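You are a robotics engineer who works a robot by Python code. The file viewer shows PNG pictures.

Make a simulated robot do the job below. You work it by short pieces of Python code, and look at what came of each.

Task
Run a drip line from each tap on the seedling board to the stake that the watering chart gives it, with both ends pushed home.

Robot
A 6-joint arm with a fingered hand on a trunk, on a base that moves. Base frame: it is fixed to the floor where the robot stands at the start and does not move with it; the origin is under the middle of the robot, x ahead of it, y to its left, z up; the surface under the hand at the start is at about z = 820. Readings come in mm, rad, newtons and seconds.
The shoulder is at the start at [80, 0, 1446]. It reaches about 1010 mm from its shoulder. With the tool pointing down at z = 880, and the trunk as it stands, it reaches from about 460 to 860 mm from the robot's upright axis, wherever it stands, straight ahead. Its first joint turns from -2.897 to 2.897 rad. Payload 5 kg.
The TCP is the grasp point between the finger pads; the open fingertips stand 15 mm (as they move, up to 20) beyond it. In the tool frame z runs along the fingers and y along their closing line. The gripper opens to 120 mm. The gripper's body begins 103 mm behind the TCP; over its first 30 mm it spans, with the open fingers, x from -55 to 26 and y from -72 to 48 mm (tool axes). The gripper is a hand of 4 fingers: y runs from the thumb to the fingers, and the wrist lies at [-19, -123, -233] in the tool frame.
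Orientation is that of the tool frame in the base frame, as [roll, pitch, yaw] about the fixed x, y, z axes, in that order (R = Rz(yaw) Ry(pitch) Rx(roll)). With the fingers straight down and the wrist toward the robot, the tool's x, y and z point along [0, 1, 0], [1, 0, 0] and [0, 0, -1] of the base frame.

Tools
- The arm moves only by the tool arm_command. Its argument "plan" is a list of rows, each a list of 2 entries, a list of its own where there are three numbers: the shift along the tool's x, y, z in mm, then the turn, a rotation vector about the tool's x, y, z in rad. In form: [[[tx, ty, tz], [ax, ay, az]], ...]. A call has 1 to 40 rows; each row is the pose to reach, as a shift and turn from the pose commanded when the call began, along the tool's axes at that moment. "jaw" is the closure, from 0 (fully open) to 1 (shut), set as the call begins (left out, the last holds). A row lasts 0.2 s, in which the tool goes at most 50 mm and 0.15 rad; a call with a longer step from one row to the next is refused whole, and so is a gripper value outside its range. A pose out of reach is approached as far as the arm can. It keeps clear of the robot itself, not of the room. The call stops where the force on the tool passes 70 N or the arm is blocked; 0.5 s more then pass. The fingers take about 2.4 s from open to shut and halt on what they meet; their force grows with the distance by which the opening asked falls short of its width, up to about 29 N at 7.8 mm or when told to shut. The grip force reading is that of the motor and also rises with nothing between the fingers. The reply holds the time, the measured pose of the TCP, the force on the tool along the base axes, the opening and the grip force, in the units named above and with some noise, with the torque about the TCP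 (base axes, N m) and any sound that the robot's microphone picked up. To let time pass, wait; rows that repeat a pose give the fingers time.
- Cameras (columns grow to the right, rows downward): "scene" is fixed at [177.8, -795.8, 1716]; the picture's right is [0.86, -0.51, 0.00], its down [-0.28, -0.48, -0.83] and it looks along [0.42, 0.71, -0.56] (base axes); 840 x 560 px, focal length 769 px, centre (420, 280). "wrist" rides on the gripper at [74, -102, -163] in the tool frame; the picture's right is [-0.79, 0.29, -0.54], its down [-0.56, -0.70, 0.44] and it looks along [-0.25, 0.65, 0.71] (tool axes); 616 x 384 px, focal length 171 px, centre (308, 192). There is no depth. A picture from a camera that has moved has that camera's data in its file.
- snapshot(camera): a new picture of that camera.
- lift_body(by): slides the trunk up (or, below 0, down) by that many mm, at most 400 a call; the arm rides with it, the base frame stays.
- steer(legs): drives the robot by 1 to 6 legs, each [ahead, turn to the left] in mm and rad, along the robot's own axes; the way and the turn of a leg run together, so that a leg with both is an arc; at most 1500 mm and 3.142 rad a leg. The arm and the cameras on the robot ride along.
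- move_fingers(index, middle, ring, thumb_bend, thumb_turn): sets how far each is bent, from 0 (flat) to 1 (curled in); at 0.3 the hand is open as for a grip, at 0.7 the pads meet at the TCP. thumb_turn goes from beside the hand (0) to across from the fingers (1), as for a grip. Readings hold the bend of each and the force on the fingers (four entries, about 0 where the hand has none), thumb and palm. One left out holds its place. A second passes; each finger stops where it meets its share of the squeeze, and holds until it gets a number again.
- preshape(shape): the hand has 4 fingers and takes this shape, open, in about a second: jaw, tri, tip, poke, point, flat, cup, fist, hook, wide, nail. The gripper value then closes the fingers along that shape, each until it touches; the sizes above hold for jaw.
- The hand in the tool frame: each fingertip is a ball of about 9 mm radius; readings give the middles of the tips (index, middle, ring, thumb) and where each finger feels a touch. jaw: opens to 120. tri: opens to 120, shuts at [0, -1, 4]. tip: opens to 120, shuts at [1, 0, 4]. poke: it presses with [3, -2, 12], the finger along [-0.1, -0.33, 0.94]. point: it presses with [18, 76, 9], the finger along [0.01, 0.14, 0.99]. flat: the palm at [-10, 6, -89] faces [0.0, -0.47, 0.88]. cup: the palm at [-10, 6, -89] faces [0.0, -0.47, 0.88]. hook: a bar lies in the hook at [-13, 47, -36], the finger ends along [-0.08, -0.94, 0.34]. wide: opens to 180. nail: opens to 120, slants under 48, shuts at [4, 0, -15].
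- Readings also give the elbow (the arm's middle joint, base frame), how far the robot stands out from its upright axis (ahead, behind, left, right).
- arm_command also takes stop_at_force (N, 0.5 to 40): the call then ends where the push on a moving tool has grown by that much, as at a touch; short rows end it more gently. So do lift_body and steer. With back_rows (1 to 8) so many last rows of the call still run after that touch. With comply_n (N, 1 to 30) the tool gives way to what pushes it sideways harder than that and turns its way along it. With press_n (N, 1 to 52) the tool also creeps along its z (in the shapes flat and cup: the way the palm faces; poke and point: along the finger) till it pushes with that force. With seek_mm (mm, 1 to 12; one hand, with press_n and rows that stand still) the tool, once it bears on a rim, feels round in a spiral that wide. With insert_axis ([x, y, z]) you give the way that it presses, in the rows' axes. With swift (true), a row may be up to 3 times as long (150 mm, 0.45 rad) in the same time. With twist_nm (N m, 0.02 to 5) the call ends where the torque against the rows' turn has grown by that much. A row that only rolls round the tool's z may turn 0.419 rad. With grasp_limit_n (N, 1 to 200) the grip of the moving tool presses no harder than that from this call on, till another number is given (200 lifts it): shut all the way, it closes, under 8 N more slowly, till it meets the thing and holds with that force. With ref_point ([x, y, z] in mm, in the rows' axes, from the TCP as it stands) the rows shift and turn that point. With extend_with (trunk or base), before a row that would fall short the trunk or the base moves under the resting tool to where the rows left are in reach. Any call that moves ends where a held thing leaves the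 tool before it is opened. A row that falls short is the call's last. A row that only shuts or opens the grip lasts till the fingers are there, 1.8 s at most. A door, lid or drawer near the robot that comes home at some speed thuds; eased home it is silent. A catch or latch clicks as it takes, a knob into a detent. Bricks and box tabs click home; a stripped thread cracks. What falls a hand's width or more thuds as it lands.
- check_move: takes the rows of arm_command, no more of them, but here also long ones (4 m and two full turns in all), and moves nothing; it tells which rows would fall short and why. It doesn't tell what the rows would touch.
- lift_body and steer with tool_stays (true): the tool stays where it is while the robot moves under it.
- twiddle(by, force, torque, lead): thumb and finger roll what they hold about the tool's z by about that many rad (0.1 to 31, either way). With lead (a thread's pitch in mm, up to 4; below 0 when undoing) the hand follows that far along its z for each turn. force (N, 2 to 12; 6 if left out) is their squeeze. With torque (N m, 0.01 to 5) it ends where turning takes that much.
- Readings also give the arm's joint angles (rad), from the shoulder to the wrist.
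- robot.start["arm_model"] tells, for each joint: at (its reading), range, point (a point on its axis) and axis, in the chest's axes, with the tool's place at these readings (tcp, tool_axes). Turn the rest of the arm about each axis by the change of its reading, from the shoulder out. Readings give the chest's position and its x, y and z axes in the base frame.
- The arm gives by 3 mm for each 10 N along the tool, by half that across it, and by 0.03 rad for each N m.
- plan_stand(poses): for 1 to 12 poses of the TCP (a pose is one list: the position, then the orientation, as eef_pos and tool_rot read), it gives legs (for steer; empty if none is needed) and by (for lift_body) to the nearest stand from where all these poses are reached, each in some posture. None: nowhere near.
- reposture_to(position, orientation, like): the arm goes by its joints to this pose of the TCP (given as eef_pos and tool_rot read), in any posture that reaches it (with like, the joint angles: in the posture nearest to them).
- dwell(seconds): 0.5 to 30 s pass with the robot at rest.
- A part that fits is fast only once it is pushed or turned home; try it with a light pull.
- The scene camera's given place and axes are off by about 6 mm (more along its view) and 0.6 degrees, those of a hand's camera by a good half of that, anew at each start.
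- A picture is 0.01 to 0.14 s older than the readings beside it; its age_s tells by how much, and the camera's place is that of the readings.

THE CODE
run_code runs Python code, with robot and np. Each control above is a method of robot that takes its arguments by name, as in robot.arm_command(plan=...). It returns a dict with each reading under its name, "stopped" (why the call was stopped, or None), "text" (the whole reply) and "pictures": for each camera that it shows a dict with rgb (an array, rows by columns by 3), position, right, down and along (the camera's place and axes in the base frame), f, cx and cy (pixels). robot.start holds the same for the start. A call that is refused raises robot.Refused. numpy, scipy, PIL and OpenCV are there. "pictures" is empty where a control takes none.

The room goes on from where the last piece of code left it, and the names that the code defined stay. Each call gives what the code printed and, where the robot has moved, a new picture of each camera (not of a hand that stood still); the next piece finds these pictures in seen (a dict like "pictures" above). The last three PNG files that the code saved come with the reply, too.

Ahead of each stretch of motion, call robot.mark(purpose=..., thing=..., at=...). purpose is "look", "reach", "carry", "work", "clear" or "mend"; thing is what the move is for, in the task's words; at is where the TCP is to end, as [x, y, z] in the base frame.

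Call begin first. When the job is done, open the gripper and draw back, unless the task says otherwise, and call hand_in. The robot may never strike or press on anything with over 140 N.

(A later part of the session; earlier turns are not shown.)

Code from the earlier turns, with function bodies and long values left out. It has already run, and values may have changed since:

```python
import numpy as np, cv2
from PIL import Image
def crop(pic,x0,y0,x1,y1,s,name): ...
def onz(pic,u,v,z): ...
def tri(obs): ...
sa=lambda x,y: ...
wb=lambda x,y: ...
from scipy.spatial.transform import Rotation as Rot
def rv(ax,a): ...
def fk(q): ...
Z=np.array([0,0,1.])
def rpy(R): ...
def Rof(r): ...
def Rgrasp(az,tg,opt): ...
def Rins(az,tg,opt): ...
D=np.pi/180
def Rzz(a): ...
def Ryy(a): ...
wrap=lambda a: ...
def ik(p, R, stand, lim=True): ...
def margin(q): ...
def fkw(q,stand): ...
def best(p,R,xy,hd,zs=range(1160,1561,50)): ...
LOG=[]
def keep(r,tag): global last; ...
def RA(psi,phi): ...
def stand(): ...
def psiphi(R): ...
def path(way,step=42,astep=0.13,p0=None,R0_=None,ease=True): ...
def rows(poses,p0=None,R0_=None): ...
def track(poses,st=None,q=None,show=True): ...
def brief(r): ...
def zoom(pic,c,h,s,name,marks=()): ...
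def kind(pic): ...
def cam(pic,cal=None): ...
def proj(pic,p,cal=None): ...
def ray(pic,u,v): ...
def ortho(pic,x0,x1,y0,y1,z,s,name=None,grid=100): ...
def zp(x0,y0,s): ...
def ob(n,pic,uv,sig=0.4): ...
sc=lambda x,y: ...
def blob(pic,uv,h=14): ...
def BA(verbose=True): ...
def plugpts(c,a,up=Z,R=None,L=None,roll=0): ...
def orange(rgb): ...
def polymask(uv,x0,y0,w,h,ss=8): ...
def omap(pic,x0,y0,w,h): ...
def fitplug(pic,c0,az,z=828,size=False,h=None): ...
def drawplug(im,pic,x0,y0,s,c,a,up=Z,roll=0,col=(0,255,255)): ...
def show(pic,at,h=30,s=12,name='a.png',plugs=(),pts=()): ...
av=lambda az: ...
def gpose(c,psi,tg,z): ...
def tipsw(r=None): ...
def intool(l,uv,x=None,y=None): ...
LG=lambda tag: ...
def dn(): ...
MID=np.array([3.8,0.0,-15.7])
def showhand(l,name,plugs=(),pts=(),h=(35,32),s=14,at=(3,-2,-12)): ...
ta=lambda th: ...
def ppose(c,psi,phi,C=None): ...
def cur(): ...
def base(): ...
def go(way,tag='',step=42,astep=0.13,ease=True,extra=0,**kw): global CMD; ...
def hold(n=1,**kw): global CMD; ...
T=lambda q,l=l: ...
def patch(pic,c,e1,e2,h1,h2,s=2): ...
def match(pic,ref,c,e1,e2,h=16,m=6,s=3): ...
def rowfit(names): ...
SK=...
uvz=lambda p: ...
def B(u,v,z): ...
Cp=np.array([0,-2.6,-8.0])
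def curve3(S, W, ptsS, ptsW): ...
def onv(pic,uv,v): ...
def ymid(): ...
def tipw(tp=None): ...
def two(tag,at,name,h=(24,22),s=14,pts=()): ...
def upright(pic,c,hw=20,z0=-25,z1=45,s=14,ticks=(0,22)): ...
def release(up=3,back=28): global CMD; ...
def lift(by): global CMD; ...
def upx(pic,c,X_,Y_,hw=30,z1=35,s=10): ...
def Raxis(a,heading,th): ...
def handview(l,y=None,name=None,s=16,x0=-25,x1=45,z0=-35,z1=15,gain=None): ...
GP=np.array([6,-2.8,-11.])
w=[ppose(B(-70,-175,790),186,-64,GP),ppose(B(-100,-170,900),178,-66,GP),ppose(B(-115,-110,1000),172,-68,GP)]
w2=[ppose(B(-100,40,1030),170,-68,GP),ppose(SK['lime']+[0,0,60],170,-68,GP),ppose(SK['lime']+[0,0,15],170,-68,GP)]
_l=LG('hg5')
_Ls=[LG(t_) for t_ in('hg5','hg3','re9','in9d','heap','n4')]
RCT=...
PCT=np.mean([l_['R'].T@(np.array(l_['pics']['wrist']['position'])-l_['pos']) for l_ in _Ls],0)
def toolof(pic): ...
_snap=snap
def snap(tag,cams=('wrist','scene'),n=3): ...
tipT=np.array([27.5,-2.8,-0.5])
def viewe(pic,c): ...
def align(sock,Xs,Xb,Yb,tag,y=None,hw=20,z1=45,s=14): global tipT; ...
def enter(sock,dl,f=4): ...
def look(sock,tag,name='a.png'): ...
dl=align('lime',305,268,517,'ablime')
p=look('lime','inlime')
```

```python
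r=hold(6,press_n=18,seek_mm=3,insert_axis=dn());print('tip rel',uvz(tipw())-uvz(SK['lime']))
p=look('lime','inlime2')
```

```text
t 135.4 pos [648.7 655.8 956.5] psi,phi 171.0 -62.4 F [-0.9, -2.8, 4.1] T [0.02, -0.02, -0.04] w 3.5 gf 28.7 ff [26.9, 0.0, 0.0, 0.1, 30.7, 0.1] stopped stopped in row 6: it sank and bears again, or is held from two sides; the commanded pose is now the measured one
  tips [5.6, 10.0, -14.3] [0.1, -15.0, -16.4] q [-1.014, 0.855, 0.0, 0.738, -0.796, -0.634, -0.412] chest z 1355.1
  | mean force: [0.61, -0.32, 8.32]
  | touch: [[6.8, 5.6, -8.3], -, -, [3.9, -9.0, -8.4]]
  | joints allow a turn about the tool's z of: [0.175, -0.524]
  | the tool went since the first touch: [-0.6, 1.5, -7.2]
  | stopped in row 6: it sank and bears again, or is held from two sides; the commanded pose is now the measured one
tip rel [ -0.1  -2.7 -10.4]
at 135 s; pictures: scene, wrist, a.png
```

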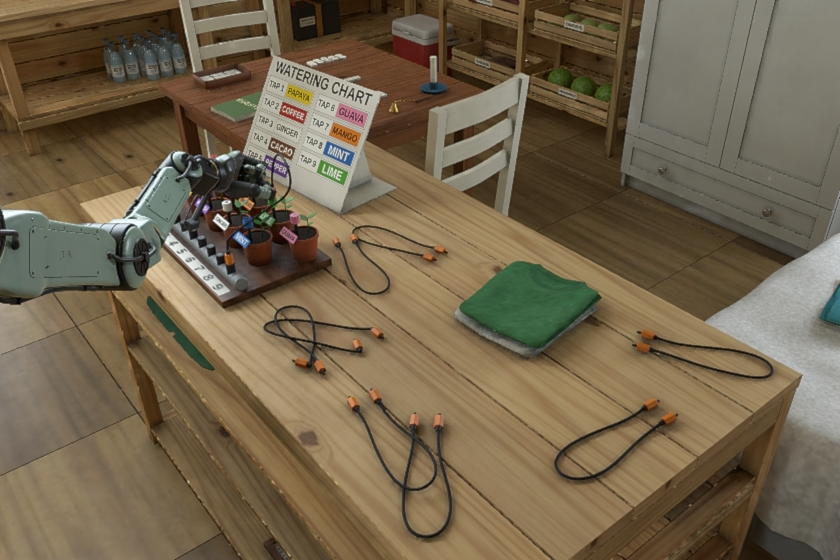

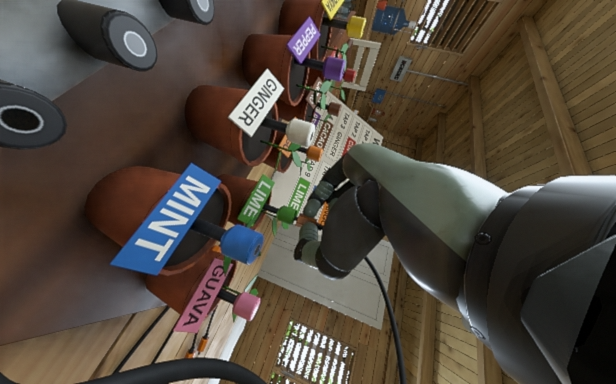

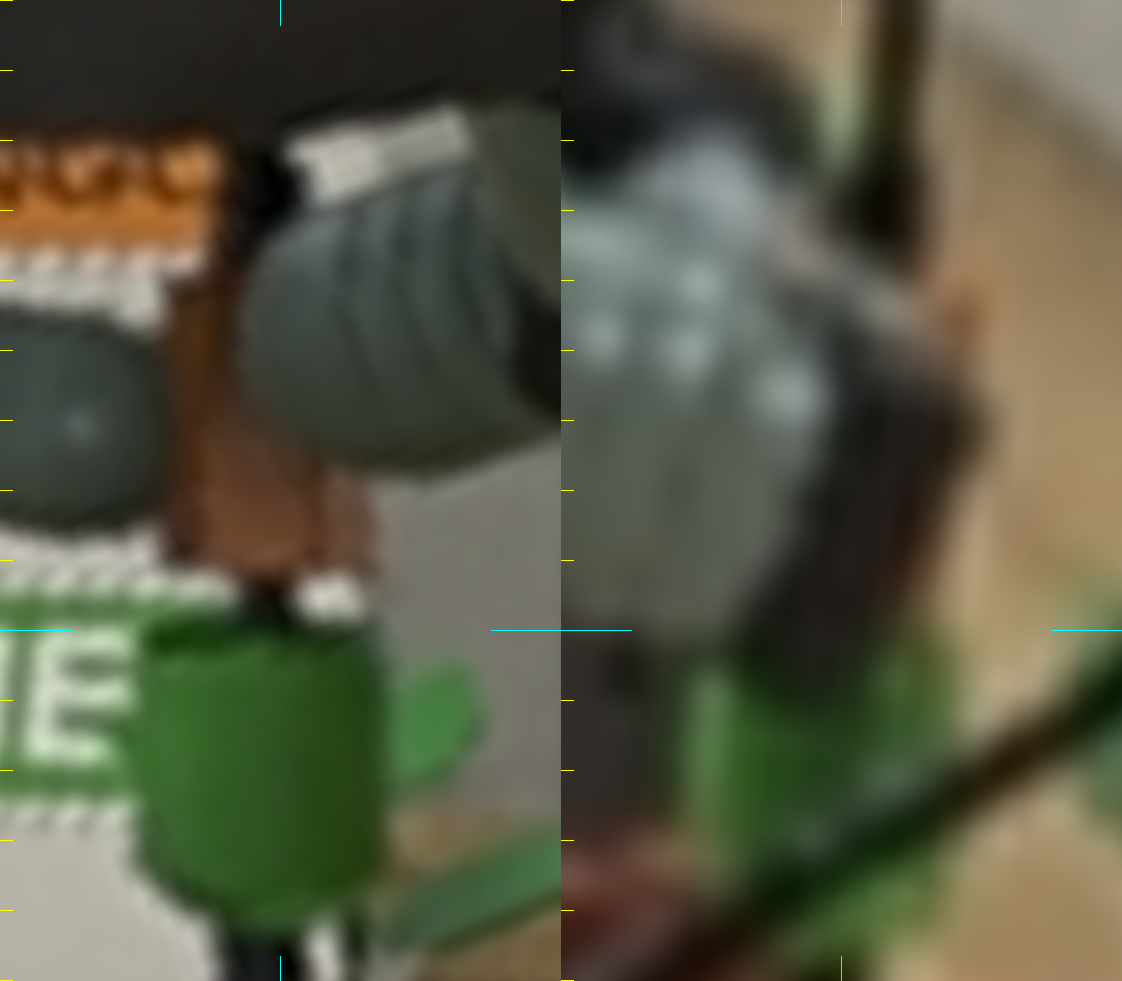

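```python
handview(LG('inlime2'),name='a.png',x1=60,z1=25,s=13)
l=LG('inlime2');print('lime in tool',l['R'].T@(SK['lime']-l['pos']),'down in tool',np.round(l['R'].T@-Z,2).tolist())
zoom(l['pics']['scene'],(250,200),(75,65),7,'b.png');
```

```text
hand view y -2.0 x=X/13+-25 z=Y/13+-35
lime in tool [17.1 -4.2 -3.5] down in tool [0.89, 0.04, 0.46]
b.png origin 175 135 scale 7
at 135 s; pictures: a.png, b.png
```

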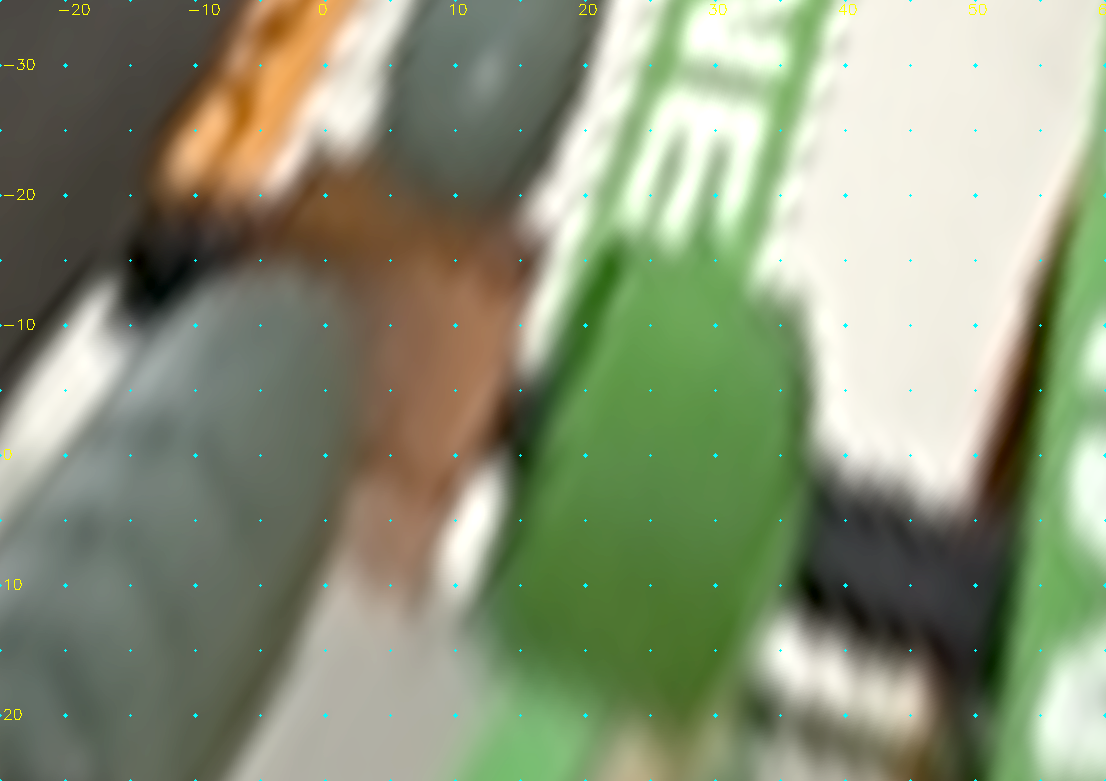

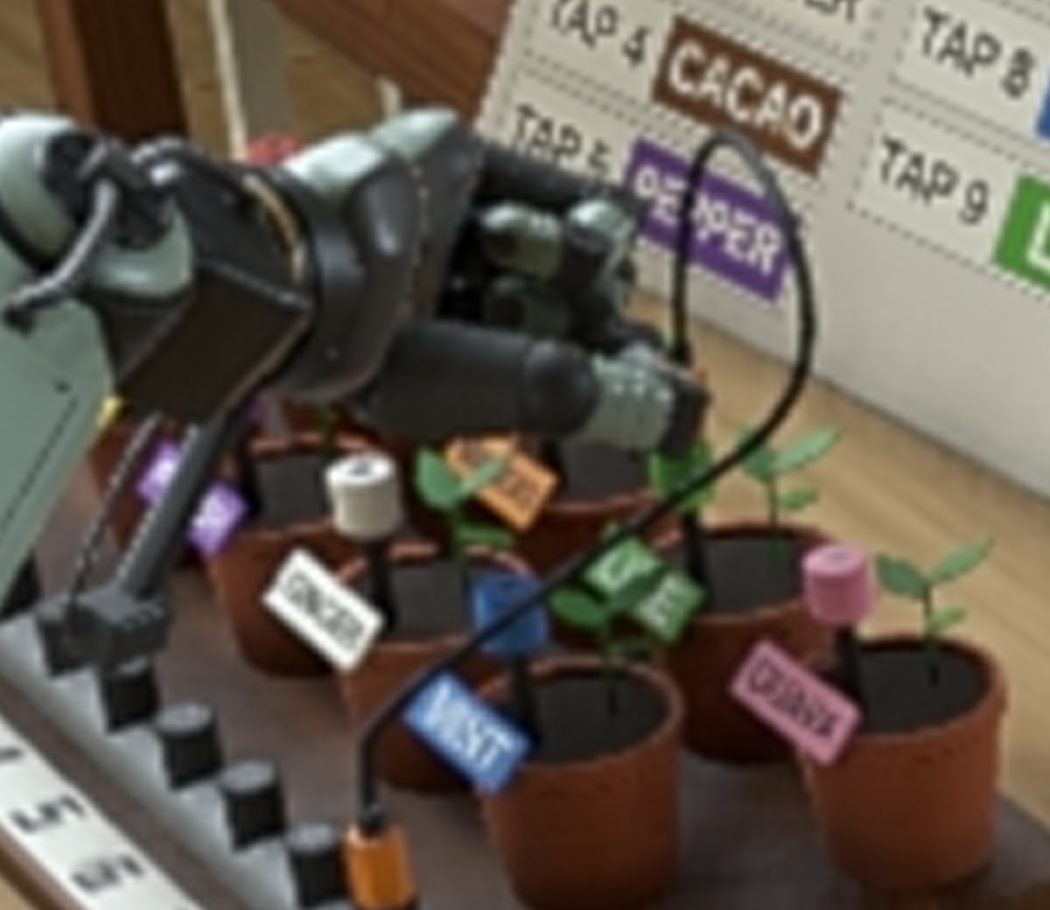

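```python
p0,Rc=cur();z0=p0[2]
sh=[float(v) for v in Rc.T@(-av(-9)*1.5)]
r=robot.arm_command(plan=[[sh,[0,0,0]]]*9,press_n=18,insert_axis=dn());keep(r,'');brief(r);CMD=None;print('sank',z0-cur()[0][2])
p=look('lime','inlime3')
```

```text
t 137.3 pos [648.1 656.2 956.5] psi,phi 171.3 -62.8 F [-0.9, -5.9, 16.0] T [-0.04, 0.1, 0.04] w 4.0 gf 29.2 ff [26.1, 0.0, 0.0, 0.1, 34.7, 0.0] stopped None
  tips [4.7, 9.8, -13.8] [-1.3, -14.3, -16.9] q [-1.014, 0.859, 0.0, 0.717, -0.817, -0.616, -0.387] chest z 1356.8
  | mean force: [0.91, -4.68, 15.99]
  | touch: [[1.4, 4.4, -8.2], -, -, [0.4, -10.3, -9.7]]
  | joints allow a turn about the tool's z of: [0.175, -0.524]
sank 1.2642840223016947
at 137 s; pictures: scene, wrist, a.png
```

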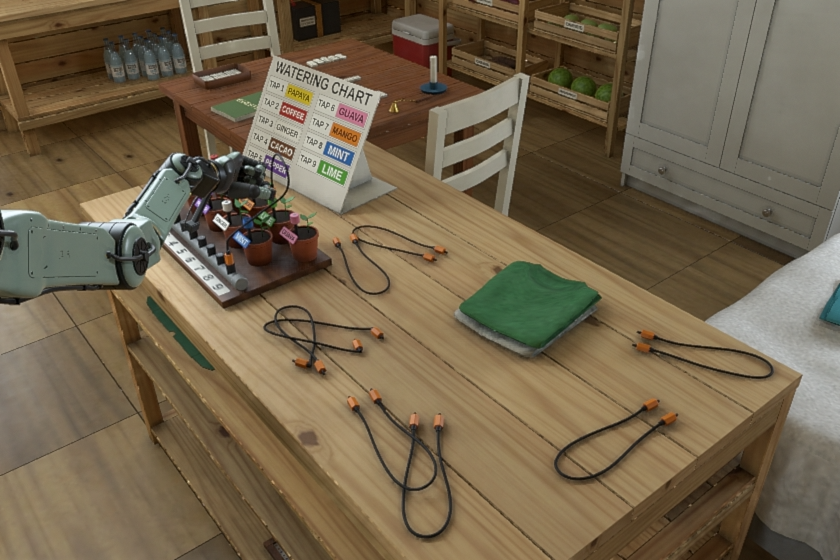

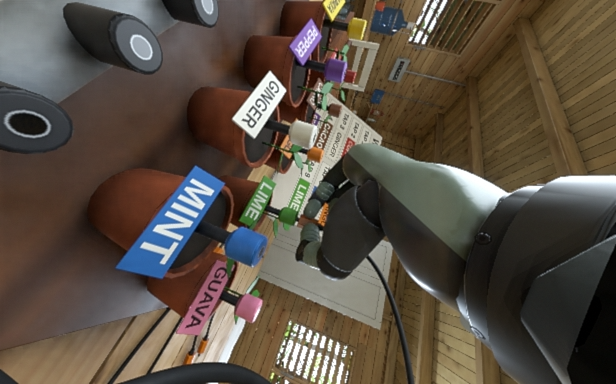

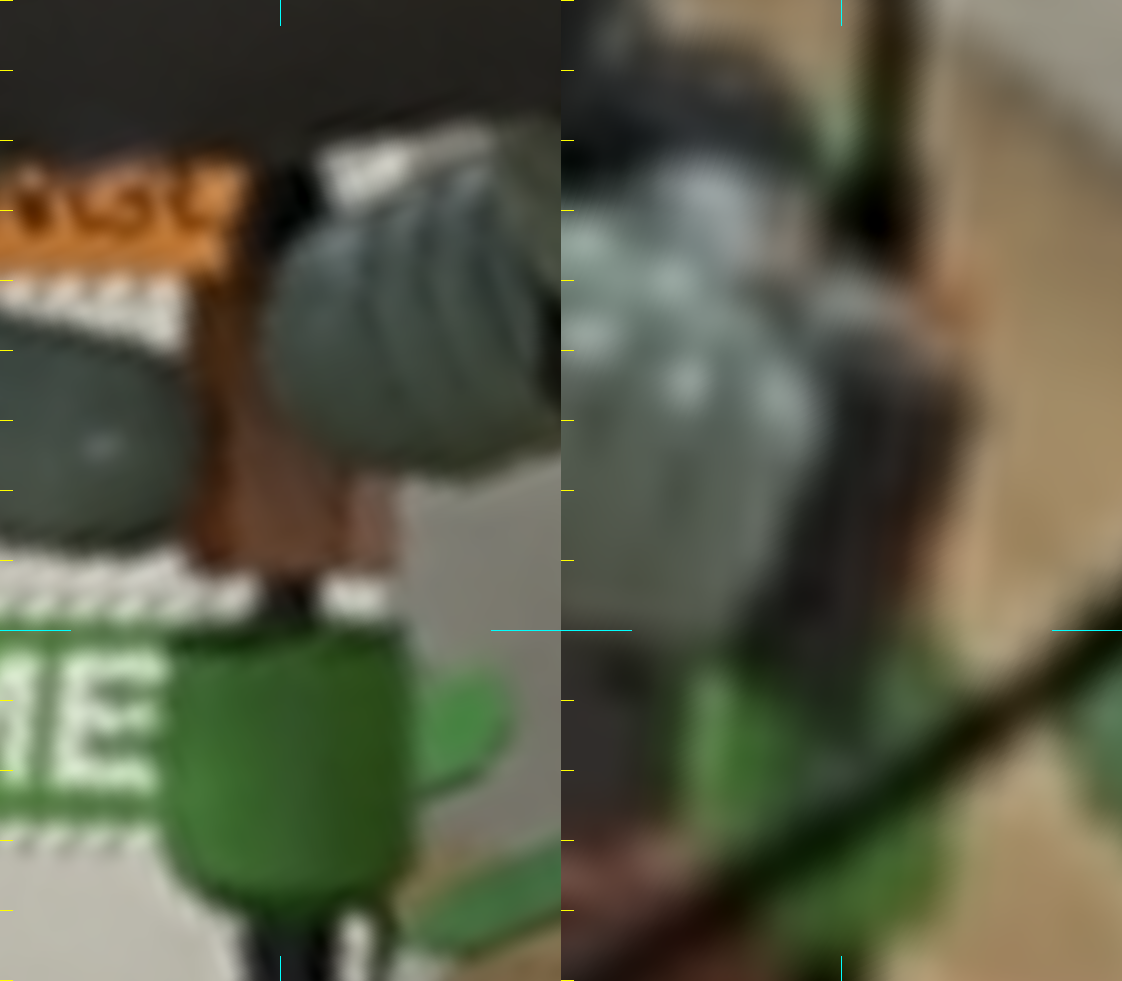

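```python
print(MID,Cp,tipT)
look('lime','now')
```

```text
[  3.8   0.  -15.7] [ 0.  -2.6 -8. ] [26.7 -2.4 -2.4]
at 137 s; pictures: a.png
```

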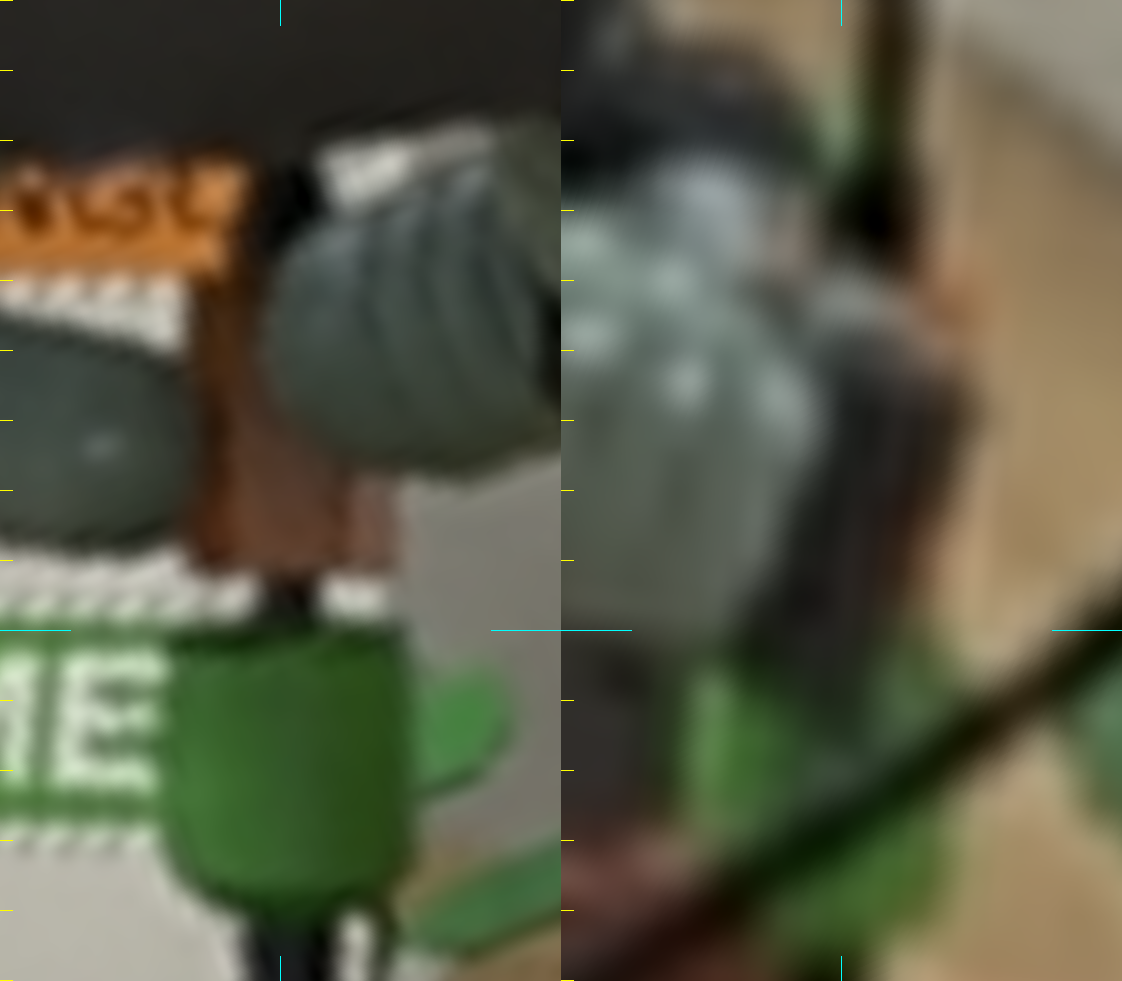

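```python
print(SK)
print([l['tag'] for l in LOG])
l=LG('now'); print(l.keys())
Image.fromarray(l['pics']['scene']['rgb']).resize((1680,1120),Image.BICUBIC).save('s.png') if 'pics' in l else None
Image.fromarray(l['pics']['wrist']['rgb']).resize((1232,768),Image.BICUBIC).save('w.png') if 'pics' in l else None
```

```text
{'tap1': array([446. , 905.9, 880.8]), 'tap2': array([452.3, 861.3, 880.8]), 'tap3': array([458.5, 816.7, 880.8]), 'tap4': array([464.8, 772.2, 880.8]), 'tap5': array([471. , 727.6, 880.8]), 'tap6': array([477.3, 683. , 880.8]), 'tap7': array([483.5, 638.4, 880.8]), 'tap8': array([489.8, 593.8, 880.8]), 'tap9': array([496.1, 549.2, 880.8]), 'papaya': array([519.9, 878.7, 944.6]), 'pepper': array([532.9, 784.5, 944.6]), 'ginger': array([546. , 690.3, 944.6]), 'mint': array([559. , 596.1, 944.6]), 'coffee': array([596.8, 937.1, 944.4]), 'cacao': array([610. , 843.1, 944.4]), 'mango': array([623.3, 749.1, 944.4]), 'lime': array([636.6, 655.1, 944.4]), 'guava': array([649.8, 561.1, 944.4])}
['start', 'in1', 'in2', 'down1', 'grip1', 'lift1', 'nail_open', 'nail_n', 'nail_n', 'down2', 'wipe', 'down3', 'down4', 'grip2', 'lift2', 'nail50', 'push', 'n3', 'n4', 'grip3', 'lift3', 'lift4', 'c1', 'c2', 'c3', 'c4', 'heap', 'pull1', 'pull2', 'pull3', 'hang', 'front1', 'front1', 'ab9', 'ab9b', 'in9', 'in9b', 'in9c', 'in9d', 'rel9', 'pull9', 'chk9', 'chk9', 're9', 're9b', 'hg1', 'hg2', 'hg3', 'hg4', 'hg5', 'up1', 'ablime', 'inlime', 'inlime2', 'inlime3', 'now']
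dict_keys(['tag', 'pics', 'pos', 'R', 'tips'])
at 137 s; pictures: s.png, w.png
```

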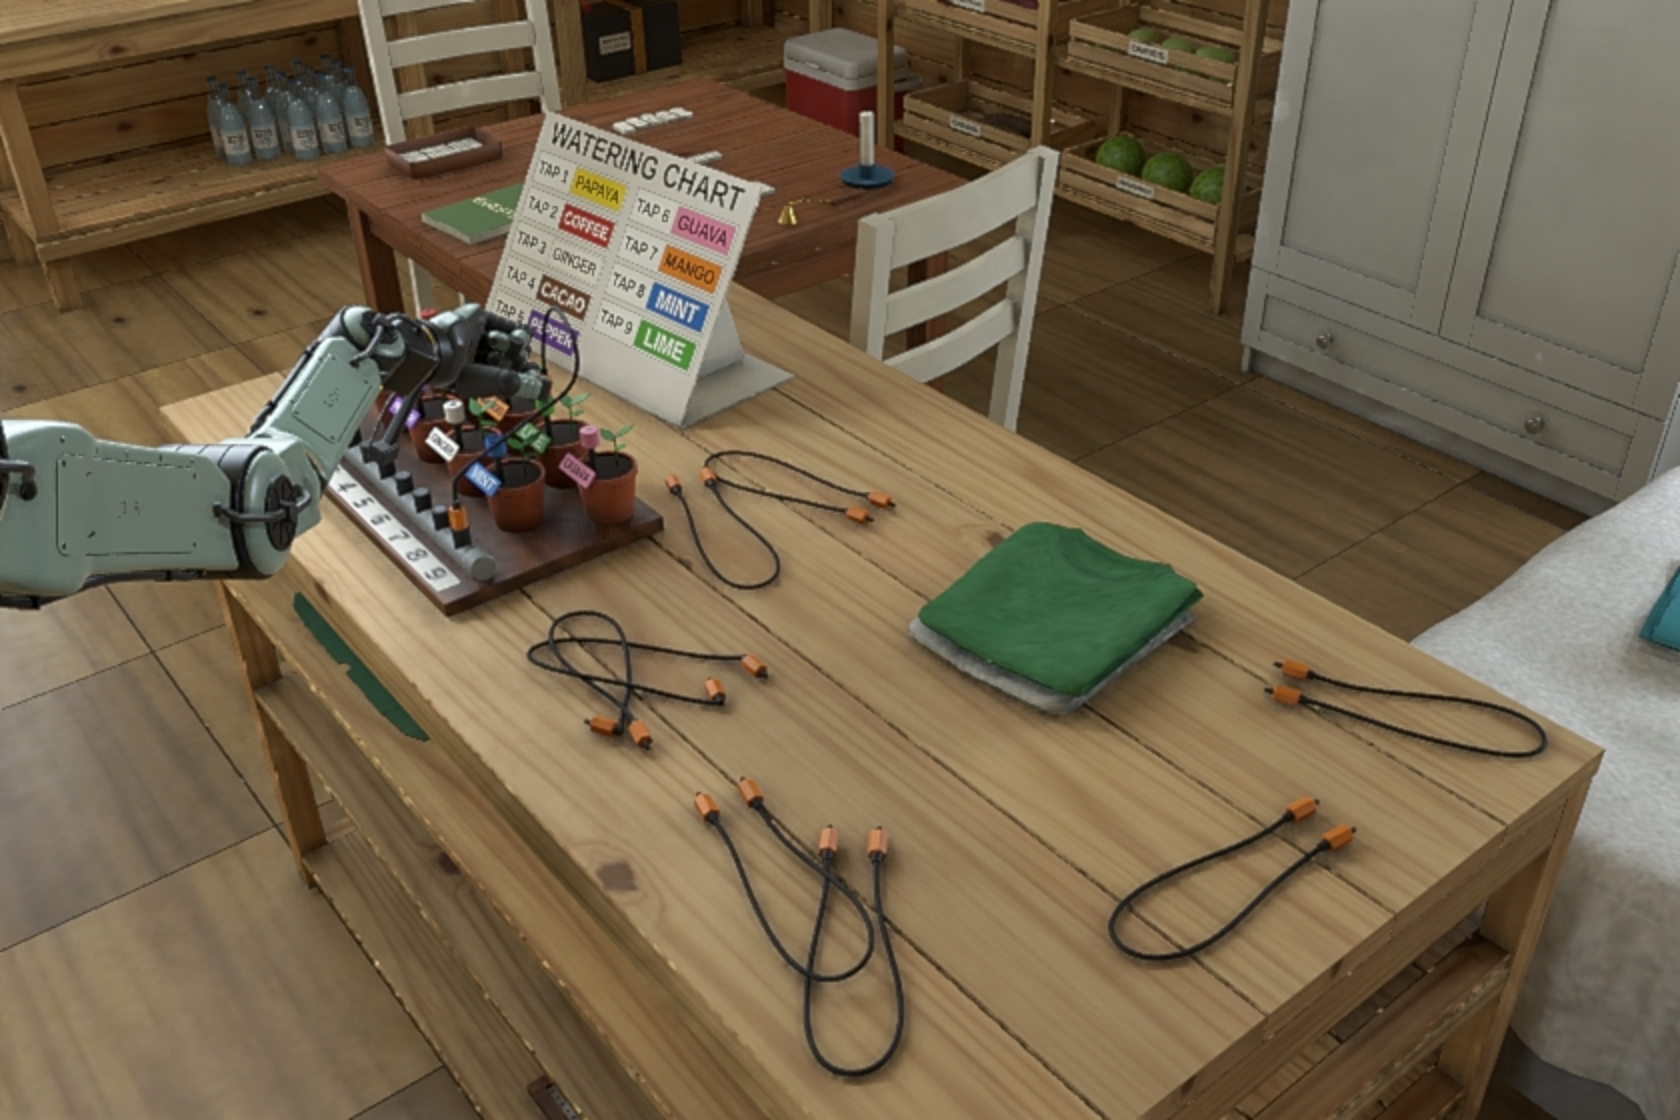

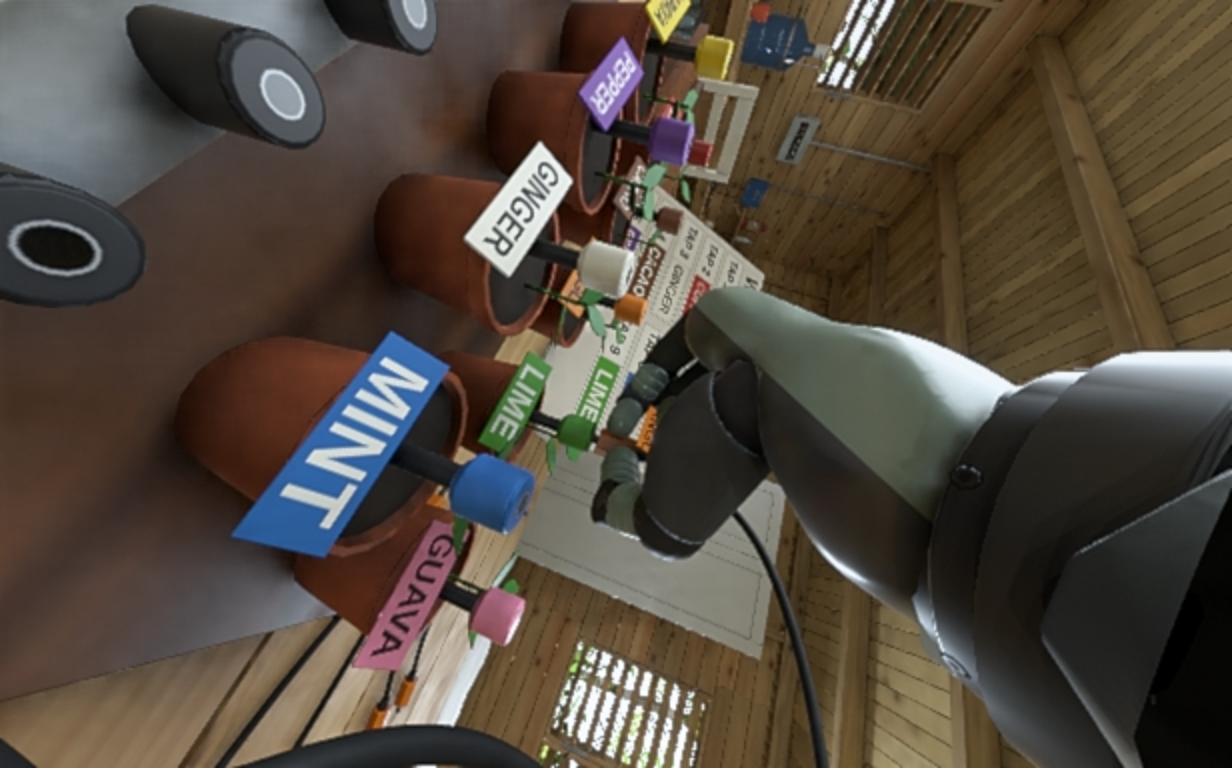

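```python
p0,Rc=cur()
piv=SK['lime']-4*Z
Rw=Rot.from_rotvec(-6*D*av(8+90)).as_matrix()
p1=piv+Rw@(p0-piv);R1=Rw@Rc
mc=np.array([0.9,-3,-9])
print('contact now',p0+Rc@mc-SK['lime'],'after',p1+R1@mc-SK['lime'],psiphi(R1))
p1=p1+[-0.7,-1.0,0]
# keep the height of the pinch
p1[2]+=(p0+Rc@mc)[2]-(p1+R1@mc)[2]
camw=p1+R1@[74,-102,-163];print('camera',uvz(camw),'now',uvz(p0+Rc@[74,-102,-163]),'before',uvz(LG('inlime')['pos']+LG('inlime')['R']@[74,-102,-163]))
robot.mark(purpose='mend',thing='drip line into lime stake',at=[float(v) for v in p1-4*Z])
r=go([(p1,R1)],'',step=1,astep=0.03,ease=False,extra=6,press_n=18,insert_axis=dn())
look('lime','inlime4')
```

```text
contact now [ 3.1  0.3 14.9] after [ 1.2 -0.  15.1] (np.float64(171.11382160104245), np.float64(-68.49566582920477))
camera [-38.8 -37.3 948.5] now [-39.7 -34.6 968.6] before [-40.9 -34.9 955.3]
rows 10 margin 0.67 maxjump 0.06 elbow z 1111 wrist z 1061 end q [-1.03, 0.83, 0.0, 0.71, -1.04, -0.57, -0.21]
t 139.7 pos [647.2 655.4 953.8] psi,phi 171.1 -68.5 F [2.0, -3.5, 18.5] T [0.0, 0.11, 0.05] w 4.5 gf 28.8 ff [26.3, 0.0, 0.1, 0.0, 32.0, 0.0] stopped None
  tips [4.7, 9.8, -13.8] [-1.3, -14.3, -16.9] q [-1.03, 0.833, 0.0, 0.691, -1.058, -0.557, -0.194] chest z 1356.9
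  | mean force: [2.05, -3.17, 17.43]
  | touch: [[1.0, 4.2, -9.0], -, -, [1.5, -8.8, -10.4]]
  | joints allow a turn about the tool's z of: [0.0, -0.698]
  | heard: snap
at 140 s; pictures: scene, wrist, a.png
```

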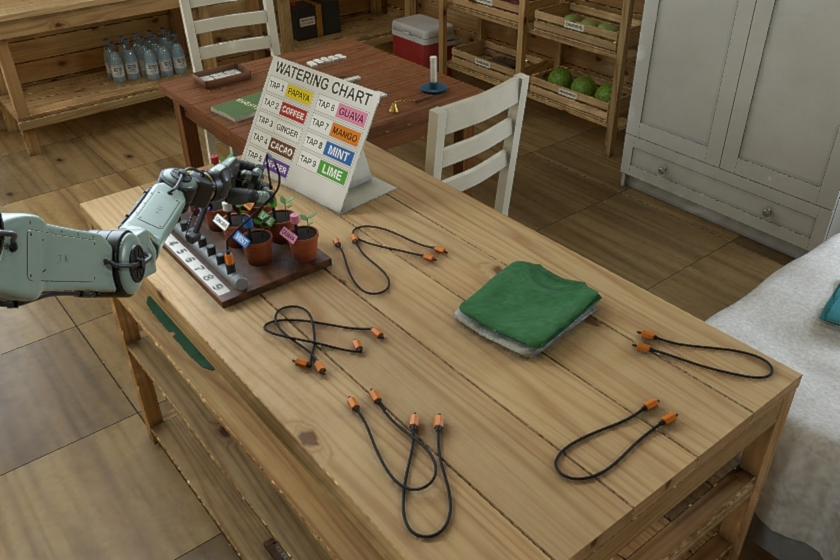

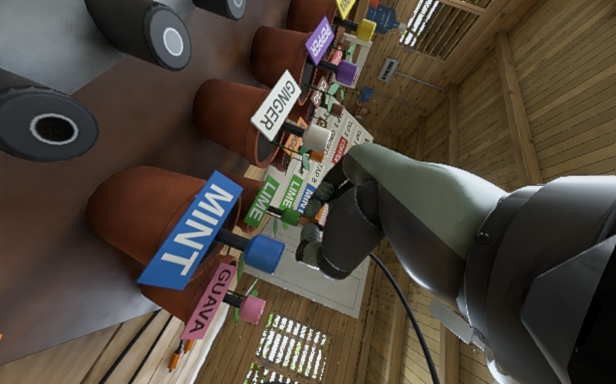

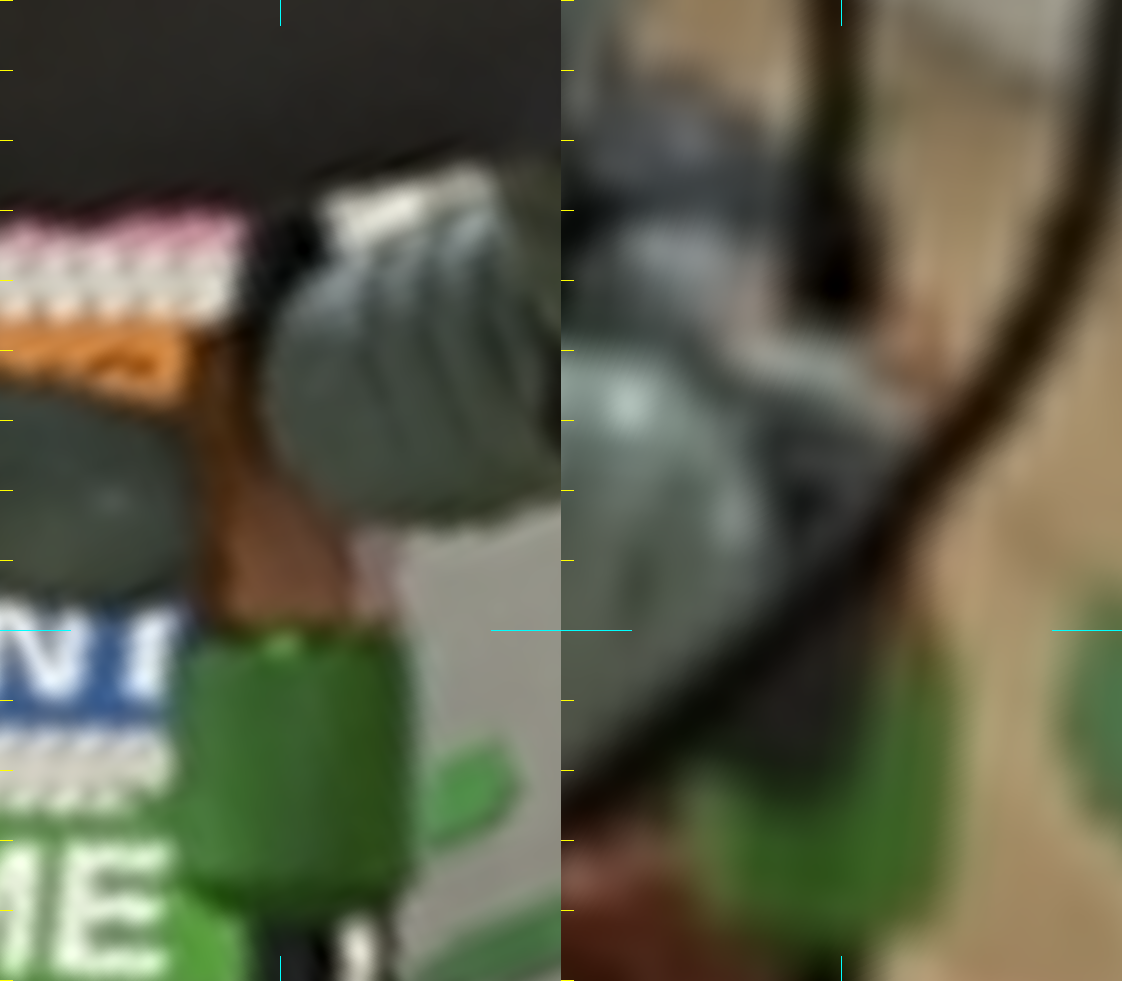

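```python
p0,Rc=cur();t=last['touch'];mid=(np.array(t[0])+np.array(t[3]))/2
print('contact mid rel. stake',p0+Rc@mid-SK['lime'])
S=snap('sc',cams=('scene',),n=6)['scene']
ortho(S,470,760,-260,470,827.5,2.2,'a.png',grid=50)
GB2=np.array([1.2,-2.3,-9.7])
for st in [(0,0,0,1356),(130,0,0,1356),(100,150,8*D,1356),(55,420,8*D,1356)]:
    print(st)
    for k in SK:
        if k.startswith('tap'): p,R=ppose(SK[k]+20*Z,173,-85)
        else: p,R=ppose(SK[k]+20*Z,171,-69,GB2)
        s=ik(p,R,st)
        print('  ',k,[(round(margin(q),2),round(q[3],2),round(q[5],2)) for q in s],end=';')
    print()
```

```text
contact mid rel. stake [ 1.3  0.3 11.2]
(0, 0, 0, 1356)
   tap1 [];   tap2 [];   tap3 [];   tap4 [];   tap5 [];   tap6 [(np.float64(0.51), np.float64(0.54), np.float64(-0.8)), (np.float64(0.27), np.float64(0.54), np.float64(0.8))];   tap7 [(np.float64(0.86), np.float64(0.9), np.float64(-0.75)), (np.float64(0.04), np.float64(0.9), np.float64(0.75))];   tap8 [(np.float64(1.09), np.float64(1.12), np.float64(-0.71))];   tap9 [(np.float64(1.26), np.float64(1.29), np.float64(-0.67))];   papaya [];   pepper [];   ginger [(np.float64(0.8), np.float64(0.84), np.float64(-0.73)), (np.float64(0.04), np.float64(0.84), np.float64(0.73))];   mint [(np.float64(1.23), np.float64(1.3), np.float64(-0.78)), (np.float64(0.35), np.float64(1.3), np.float64(0.78))];   coffee [];   cacao [];   mango [];   lime [(np.float64(0.72), np.float64(0.76), np.float64(-0.58)), (np.float64(0.1), np.float64(0.76), np.float64(0.58))];   guava [(np.float64(1.18), np.float64(1.21), np.float64(-0.64)), (np.float64(0.41), np.float64(1.21), np.float64(0.64))];
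(130, 0, 0, 1356)
   tap1 [];   tap2 [];   tap3 [];   tap4 [];   tap5 [];   tap6 [(np.float64(0.72), np.float64(0.75), np.float64(-0.99)), (np.float64(0.11), np.float64(0.75), np.float64(0.99))];   tap7 [(np.float64(1.0), np.float64(1.04), np.float64(-0.97))];   tap8 [(np.float64(1.05), np.float64(1.24), np.float64(-0.96))];   tap9 [(np.float64(1.07), np.float64(1.41), np.float64(-0.94))];   papaya [];   pepper [];   ginger [(np.float64(1.05), np.float64(1.09), np.float64(-0.95)), (np.float64(0.05), np.float64(1.09), np.float64(0.95))];   mint [(np.float64(1.02), np.float64(1.5), np.float64(-0.99)), (np.float64(0.26), np.float64(1.5), np.float64(0.99))];   coffee [];   cacao [];   mango [(np.float64(0.31), np.float64(0.34), np.float64(-0.74)), (np.float64(0.09), np.float64(0.34), np.float64(0.74))];   lime [(np.float64(1.1), np.float64(1.14), np.float64(-0.83)), (np.float64(0.18), np.float64(1.14), np.float64(0.83))];   guava [(np.float64(1.06), np.float64(1.51), np.float64(-0.86)), (np.float64(0.4), np.float64(1.51), np.float64(0.86))];
(100, 150, 0.13962634015954636, 1356)
   tap1 [];   tap2 [(np.float64(0.55), np.float64(0.58), np.float64(-0.99)), (np.float64(0.2), np.float64(0.58), np.float64(0.99))];   tap3 [(np.float64(0.9), np.float64(0.94), np.float64(-0.96)), (np.float64(0.01), np.float64(0.94), np.float64(0.96))];   tap4 [(np.float64(1.06), np.float64(1.17), np.float64(-0.95))];   tap5 [(np.float64(1.08), np.float64(1.35), np.float64(-0.93))];   tap6 [(np.float64(1.07), np.float64(1.5), np.float64(-0.91))];   tap7 [(np.float64(0.94), np.float64(1.63), np.float64(-0.88))];   tap8 [(np.float64(0.82), np.float64(1.74), np.float64(-0.84))];   tap9 [(np.float64(0.73), np.float64(1.84), np.float64(-0.79)), (np.float64(0.0), np.float64(1.84), np.float64(0.79))];   papaya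 [(np.float64(0.88), np.float64(0.91), np.float64(-0.92))];   pepper [(np.float64(1.04), np.float64(1.39), np.float64(-0.97)), (np.float64(0.21), np.float64(1.39), np.float64(0.97))];   ginger [(np.float64(0.85), np.float64(1.71), np.float64(-0.98)), (np.float64(0.38), np.float64(1.71), np.float64(0.98))];   mint [(np.float64(0.6), np.float64(1.97), np.float64(-0.95)), (np.float64(0.47), np.float64(1.97), np.float64(0.95))];   coffee [];   cacao [(np.float64(0.95), np.float64(0.98), np.float64(-0.8)), (np.float64(0.09), np.float64(0.98), np.float64(0.8))];   mango [(np.float64(1.16), np.float64(1.4), np.float64(-0.84)), (np.float64(0.35), np.float64(1.4), np.float64(0.84))];   lime [(np.float64(0.87), np.float64(1.69), np.float64(-0.84)), (np.float64(0.41), np.float64(1.69), np.float64(0.84))];   guava [(np.float64(0.65), np.float64(1.91), np.float64(-0.81)), (np.float64(0.22), np.float64(1.91), np.float64(0.81))];
(55, 420, 0.13962634015954636, 1356)
   tap1 [(np.float64(0.93), np.float64(1.63), np.float64(-0.86))];   tap2 [(np.float64(0.82), np.float64(1.74), np.float64(-0.82))];   tap3 [(np.float64(0.73), np.float64(1.84), np.float64(-0.77)), (np.float64(0.01), np.float64(1.84), np.float64(0.77))];   tap4 [(np.float64(0.64), np.float64(1.92), np.float64(-0.69)), (np.float64(0.0), np.float64(1.92), np.float64(0.69))];   tap5 [(np.float64(0.57), np.float64(1.99), np.float64(-0.6))];   tap6 [(np.float64(0.52), np.float64(2.05), np.float64(-0.46))];   tap7 [(np.float64(0.48), np.float64(2.09), np.float64(-0.27))];   tap8 [(np.float64(0.45), np.float64(2.11), np.float64(-0.01)), (np.float64(0.18), np.float64(2.11), np.float64(0.01))];   tap9 [(np.float64(0.44), np.float64(2.12), np.float64(0.32))];   papaya [(np.float64(0.64), np.float64(1.93), np.float64(-0.94)), (np.float64(0.47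), np.float64(1.93), np.float64(0.94))];   pepper [(np.float64(0.44), np.float64(2.13), np.float64(-0.87)), (np.float64(0.3), np.float64(2.13), np.float64(0.87))];   ginger [(np.float64(0.3), np.float64(2.27), np.float64(-0.76)), (np.float64(0.0), np.float64(2.27), np.float64(0.76))];   mint [(np.float64(0.22), np.float64(2.34), np.float64(-0.73))];   coffee [(np.float64(0.92), np.float64(1.65), np.float64(-0.83)), (np.float64(0.42), np.float64(1.65), np.float64(0.83))];   cacao [(np.float64(0.69), np.float64(1.87), np.float64(-0.81)), (np.float64(0.23), np.float64(1.87), np.float64(0.81))];   mango [(np.float64(0.53), np.float64(2.04), np.float64(-0.77))];   lime [(np.float64(0.42), np.float64(2.14), np.float64(-0.75))];   guava [(np.float64(0.39), np.float64(2.18), np.float64(-0.84)), (np.float64(0.22), np.float64(2.18), np.float64(0.84))];
at 140 s; pictures: a.png
```

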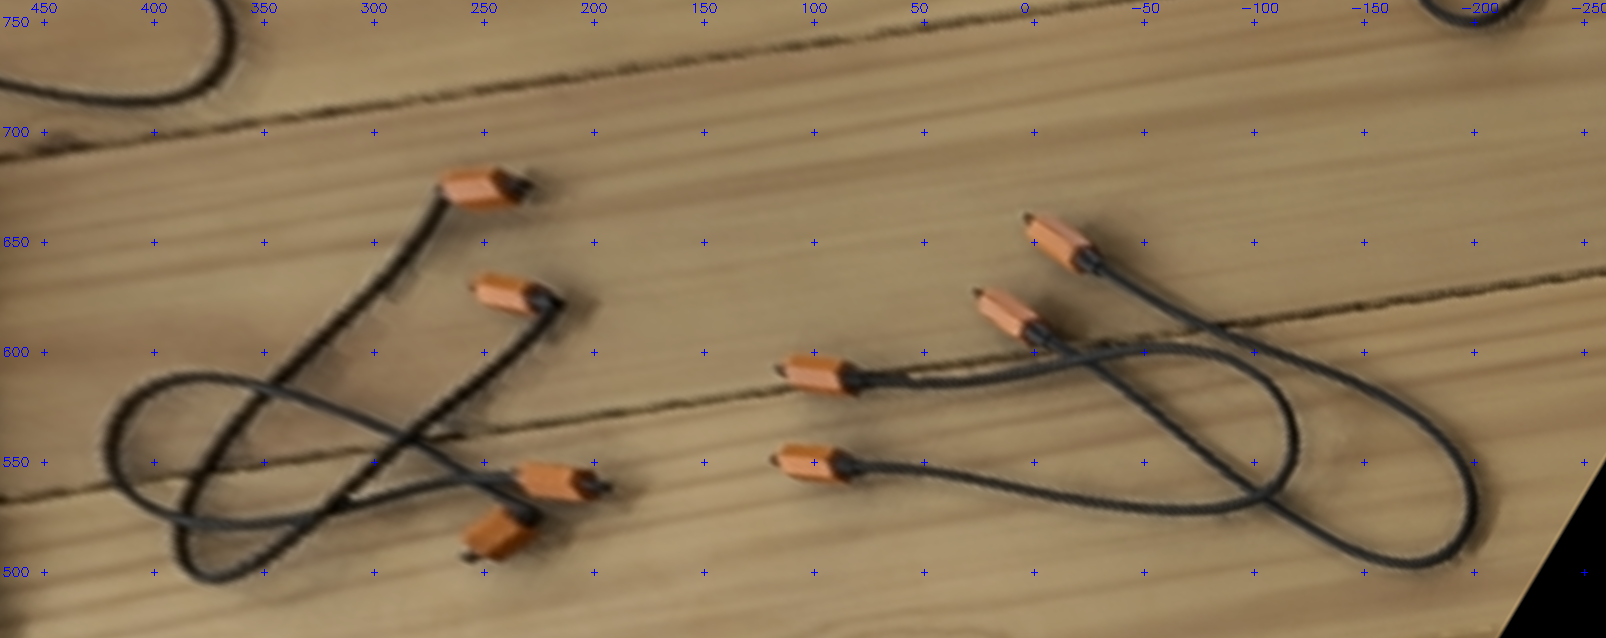

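```python
np.set_printoptions(precision=1,suppress=True,linewidth=160)
for t in ['nail_open','nail50','push','n3','n4','grip3','lift3','lift4','hang','front1','ab9','ab9b','in9','in9b','in9c','in9d','rel9','pull9','re9','re9b','hg1','hg2','hg3','hg4','hg5','up1','ablime','inlime']:
    l=LG(t);tw=l['pos']+l['tips']@l['R'].T
    print(t,'pos',l['pos'],'uvz',uvz(l['pos']),'psi,phi %.1f %.1f'%psiphi(l['R']),'tips',l['tips'][0],l['tips'][3],'world',tw[0],tw[3])
show(S,[575,70,827.5],(40,30),14,'a.png')
handview(LG('lift3'),name='b.png');handview(LG('ab9'),name='c.png')
```

```text
nail_open pos [477.2 413.6 871.9] uvz [131.7 -37.5 871.9] psi,phi 133.0 39.8 tips [-0.4 61.8  4.7] [  0.4 -66.8   3.3] world [520.5 457.7 868. ] [426.7 369.8 869.7]
nail50 pos [468.3 414.8 866.9] uvz [129.2 -46.2 866.9] psi,phi 133.9 29.8 tips [  1.3  35.8 -10.6] [  1.4 -36.5 -13.2] world [496.9 436.6 876.9] [445.7 385.6 878.9]
push pos [477.5 421.1 838.3] uvz [124.3 -36.2 838.3] psi,phi 134.3 29.8 tips [-0.3 47.8  4.8] [  0.7 -48.9   2.6] world [510.2 456.  833.8] [441.2 388.3 836.6]
n3 pos [475.1 430.5 831.4] uvz [114.6 -37.2 831.4] psi,phi 134.8 29.9 tips [  4.6  23.2 -14.9] [  3.  -23.4 -16.5] world [493.9 444.4 846.7] [462.4 410.  847.1]
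n4 pos [475.6 429.4 815.7] uvz [115.8 -36.9 815.7] psi,phi 135.0 30.3 tips [  4.6  23.2 -14.9] [  3.  -23.4 -16.5] world [494.5 443.3 830.9] [463.1 408.8 831.5]
grip3 pos [475.7 429.5 815.5] uvz [115.7 -36.8 815.5] psi,phi 135.0 30.3 tips [  5.   12.2 -15.2] [  3.5 -17.2 -17.7] world [486.7 435.7 831.2] [467.7 413.1 832.5]
lift3 pos [474.8 430.6 853.2] uvz [114.5 -37.5 853.2] psi,phi 135.0 30.3 tips [  4.1  11.  -14.6] [  2.  -16.  -17.2] world [485.3 435.7 867.9] [468.4 414.4 869.1]
lift4 pos [474.9 430.8 853.2] uvz [114.3 -37.4 853.2] psi,phi 135.0 30.3 tips [  4.1  11.  -14.6] [  2.  -16.  -17.2] world [485.4 435.9 867.9] [468.5 414.6 869.1]
hang pos [ 549.2  328.3 1367.2] uvz [ 226.1   21.9 1367.2] psi,phi 164.8 -84.9 tips [  5.5  10.1 -14.1] [  3.  -15.8 -16.6] world [ 537.8  341.8 1363. ] [ 528.8  317.5 1365.7]
front1 pos [ 276.6  511.3 1061.3] uvz [   7.  -222.6 1061.3] psi,phi 195.9 -87.8 tips [  6.5  10.2 -13.9] [  3.  -15.8 -16.6] world [ 260.2  517.3 1055.4] [ 264.9  491.5 1058.9]
ab9 pos [504.1 549.4 930.8] uvz [  0.9   8.  930.8] psi,phi 173.1 -88.1 tips [  7.3   9.5 -15.1] [  4.  -16.6 -16.6] world [490.  560.7 924. ] [485.5 534.9 927.2]
ab9b pos [503.3 551.2 906.6] uvz [ -1.    7.4 906.6] psi,phi 173.1 -88.1 tips [  5.4   9.7 -14.8] [  4.  -16.6 -16.6] world [489.6 562.7 901.7] [484.7 536.7 903. ]
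in9 pos [505.2 551.3 897.2] uvz [ -0.8   9.3 897.2] psi,phi 173.2 -83.8 tips [  5.4   9.7 -14.8] [  3.1 -15.7 -15.8] world [491.2 562.7 893.5] [487.4 537.6 895.8]
in9b pos [504.  551.2 894.7] uvz [ -0.9   8.1 894.7] psi,phi 173.1 -84.1 tips [  4.4   9.2 -14.2] [  1.1 -16.5 -16.8] world [490.6 562.1 891.9] [485.3 536.8 895.2]
in9c pos [505.5 550.8 890.3] uvz [ -0.3   9.6 890.3] psi,phi 173.1 -84.0 tips [  4.4   9.2 -14.2] [  1.1 -16.5 -16.8] world [492.1 561.7 887.5] [486.8 536.4 890.8]
in9d pos [505.5 550.9 890.4] uvz [ -0.4   9.6 890.4] psi,phi 173.1 -83.9 tips [  4.4   9.2 -14.2] [  1.1 -16.5 -16.8] world [492.1 561.8 887.7] [486.8 536.5 890.8]
rel9 pos [505.1 550.4 892.5] uvz [  0.1   9.1 892.5] psi,phi 173.1 -83.8 tips [  5.9   9.8 -15.2] [  2.1 -16.5 -15.6] world [490.6 562.1 888.4] [487.5 535.9 891.9]
pull9 pos [504.6 550.5 893.4] uvz [ -0.1   8.6 893.4] psi,phi 172.7 -83.9 tips [  5.9   9.8 -15.2] [  2.9 -15.6 -15.6] world [490.2 562.2 889.2] [486.9 537.1 892.1]
re9 pos [504.3 552.1 903.5] uvz [ -1.7   8.6 903.5] psi,phi 173.3 -85.9 tips [  4.9   9.7 -14. ] [  2.7 -15.4 -15.9] world [491.2 563.4 899.7] [486.6 538.7 901.9]
re9b pos [504.3 552.3 898.3] uvz [ -1.9   8.6 898.3] psi,phi 173.4 -86.0 tips [  4.9   9.7 -14. ] [  0.2 -15.4 -15.5] world [491.2 563.6 894.5] [487.2 538.8 899. ]
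hg1 pos [307.8 584.  707.8] uvz [ -60.6 -181.6  707.8] psi,phi 187.9 -57.3 tips [  4.2  22.8 -15.2] [  2.6 -24.7 -17. ] world [289.7 604.5 712.5] [295.6 557.4 714.8]
hg2 pos [353.  591.9 697.1] uvz [ -62.2 -135.7  697.1] psi,phi 188.8 -53.0 tips [  4.2  22.8 -15.2] [  2.6 -24.7 -17. ] world [335.  612.9 698.6] [341.6 567.2 709.9]
hg3 pos [355.  591.5 698.6] uvz [ -61.5 -133.8  698.6] psi,phi 188.4 -62.3 tips [  4.2  22.8 -15.2] [  2.6 -24.7 -17. ] world [336.4 612.  697.7] [342.4 566.2 708.9]
hg4 pos [356.  592.2 700. ] uvz [ -62.  -132.7  700. ] psi,phi 188.4 -62.3 tips [  5.8  12.5 -15.1] [  2.5 -17.4 -16.7] world [338.3 602.4 699.6] [342.6 574.  708.9]
hg5 pos [356.  592.2 700. ] uvz [ -62.  -132.7  700. ] psi,phi 188.4 -62.3 tips [  5.2  10.  -15.6] [  2.8 -16.7 -15.8] world [338.5 600.1 700.8] [343.2 574.7 708.1]
up1 pos [ 382.8  649.2 1000.6] uvz [-114.8  -98.3 1000.6] psi,phi 172.0 -68.1 tips [  5.2  10.  -15.6] [  2.8 -16.7 -15.8] world [ 367.9  661.4 1001.6] [ 364.9  634.9 1003.9]
ablime pos [645.2 655.  976.8] uvz [-84.1 162.4 976.8] psi,phi 169.9 -69.0 tips [  5.2  10.  -15.6] [  2.8 -15.8 -16. ] world [630.8 667.8 977.5] [626.7 642.3 980. ]
inlime pos [649.6 654.1 965.7] uvz [-82.6 166.6 965.7] psi,phi 169.9 -69.0 tips [  5.2  10.  -15.6] [  2.8 -15.8 -16. ] world [635.1 666.8 966.4] [631.1 641.3 968.8]
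a.png origin 334 378 scale 14
hand view y -2.0 x=X/16+-25 z=Y/16+-35
hand view y -3.1 x=X/16+-25 z=Y/16+-35
at 140 s; pictures: a.png, b.png, c.png
```

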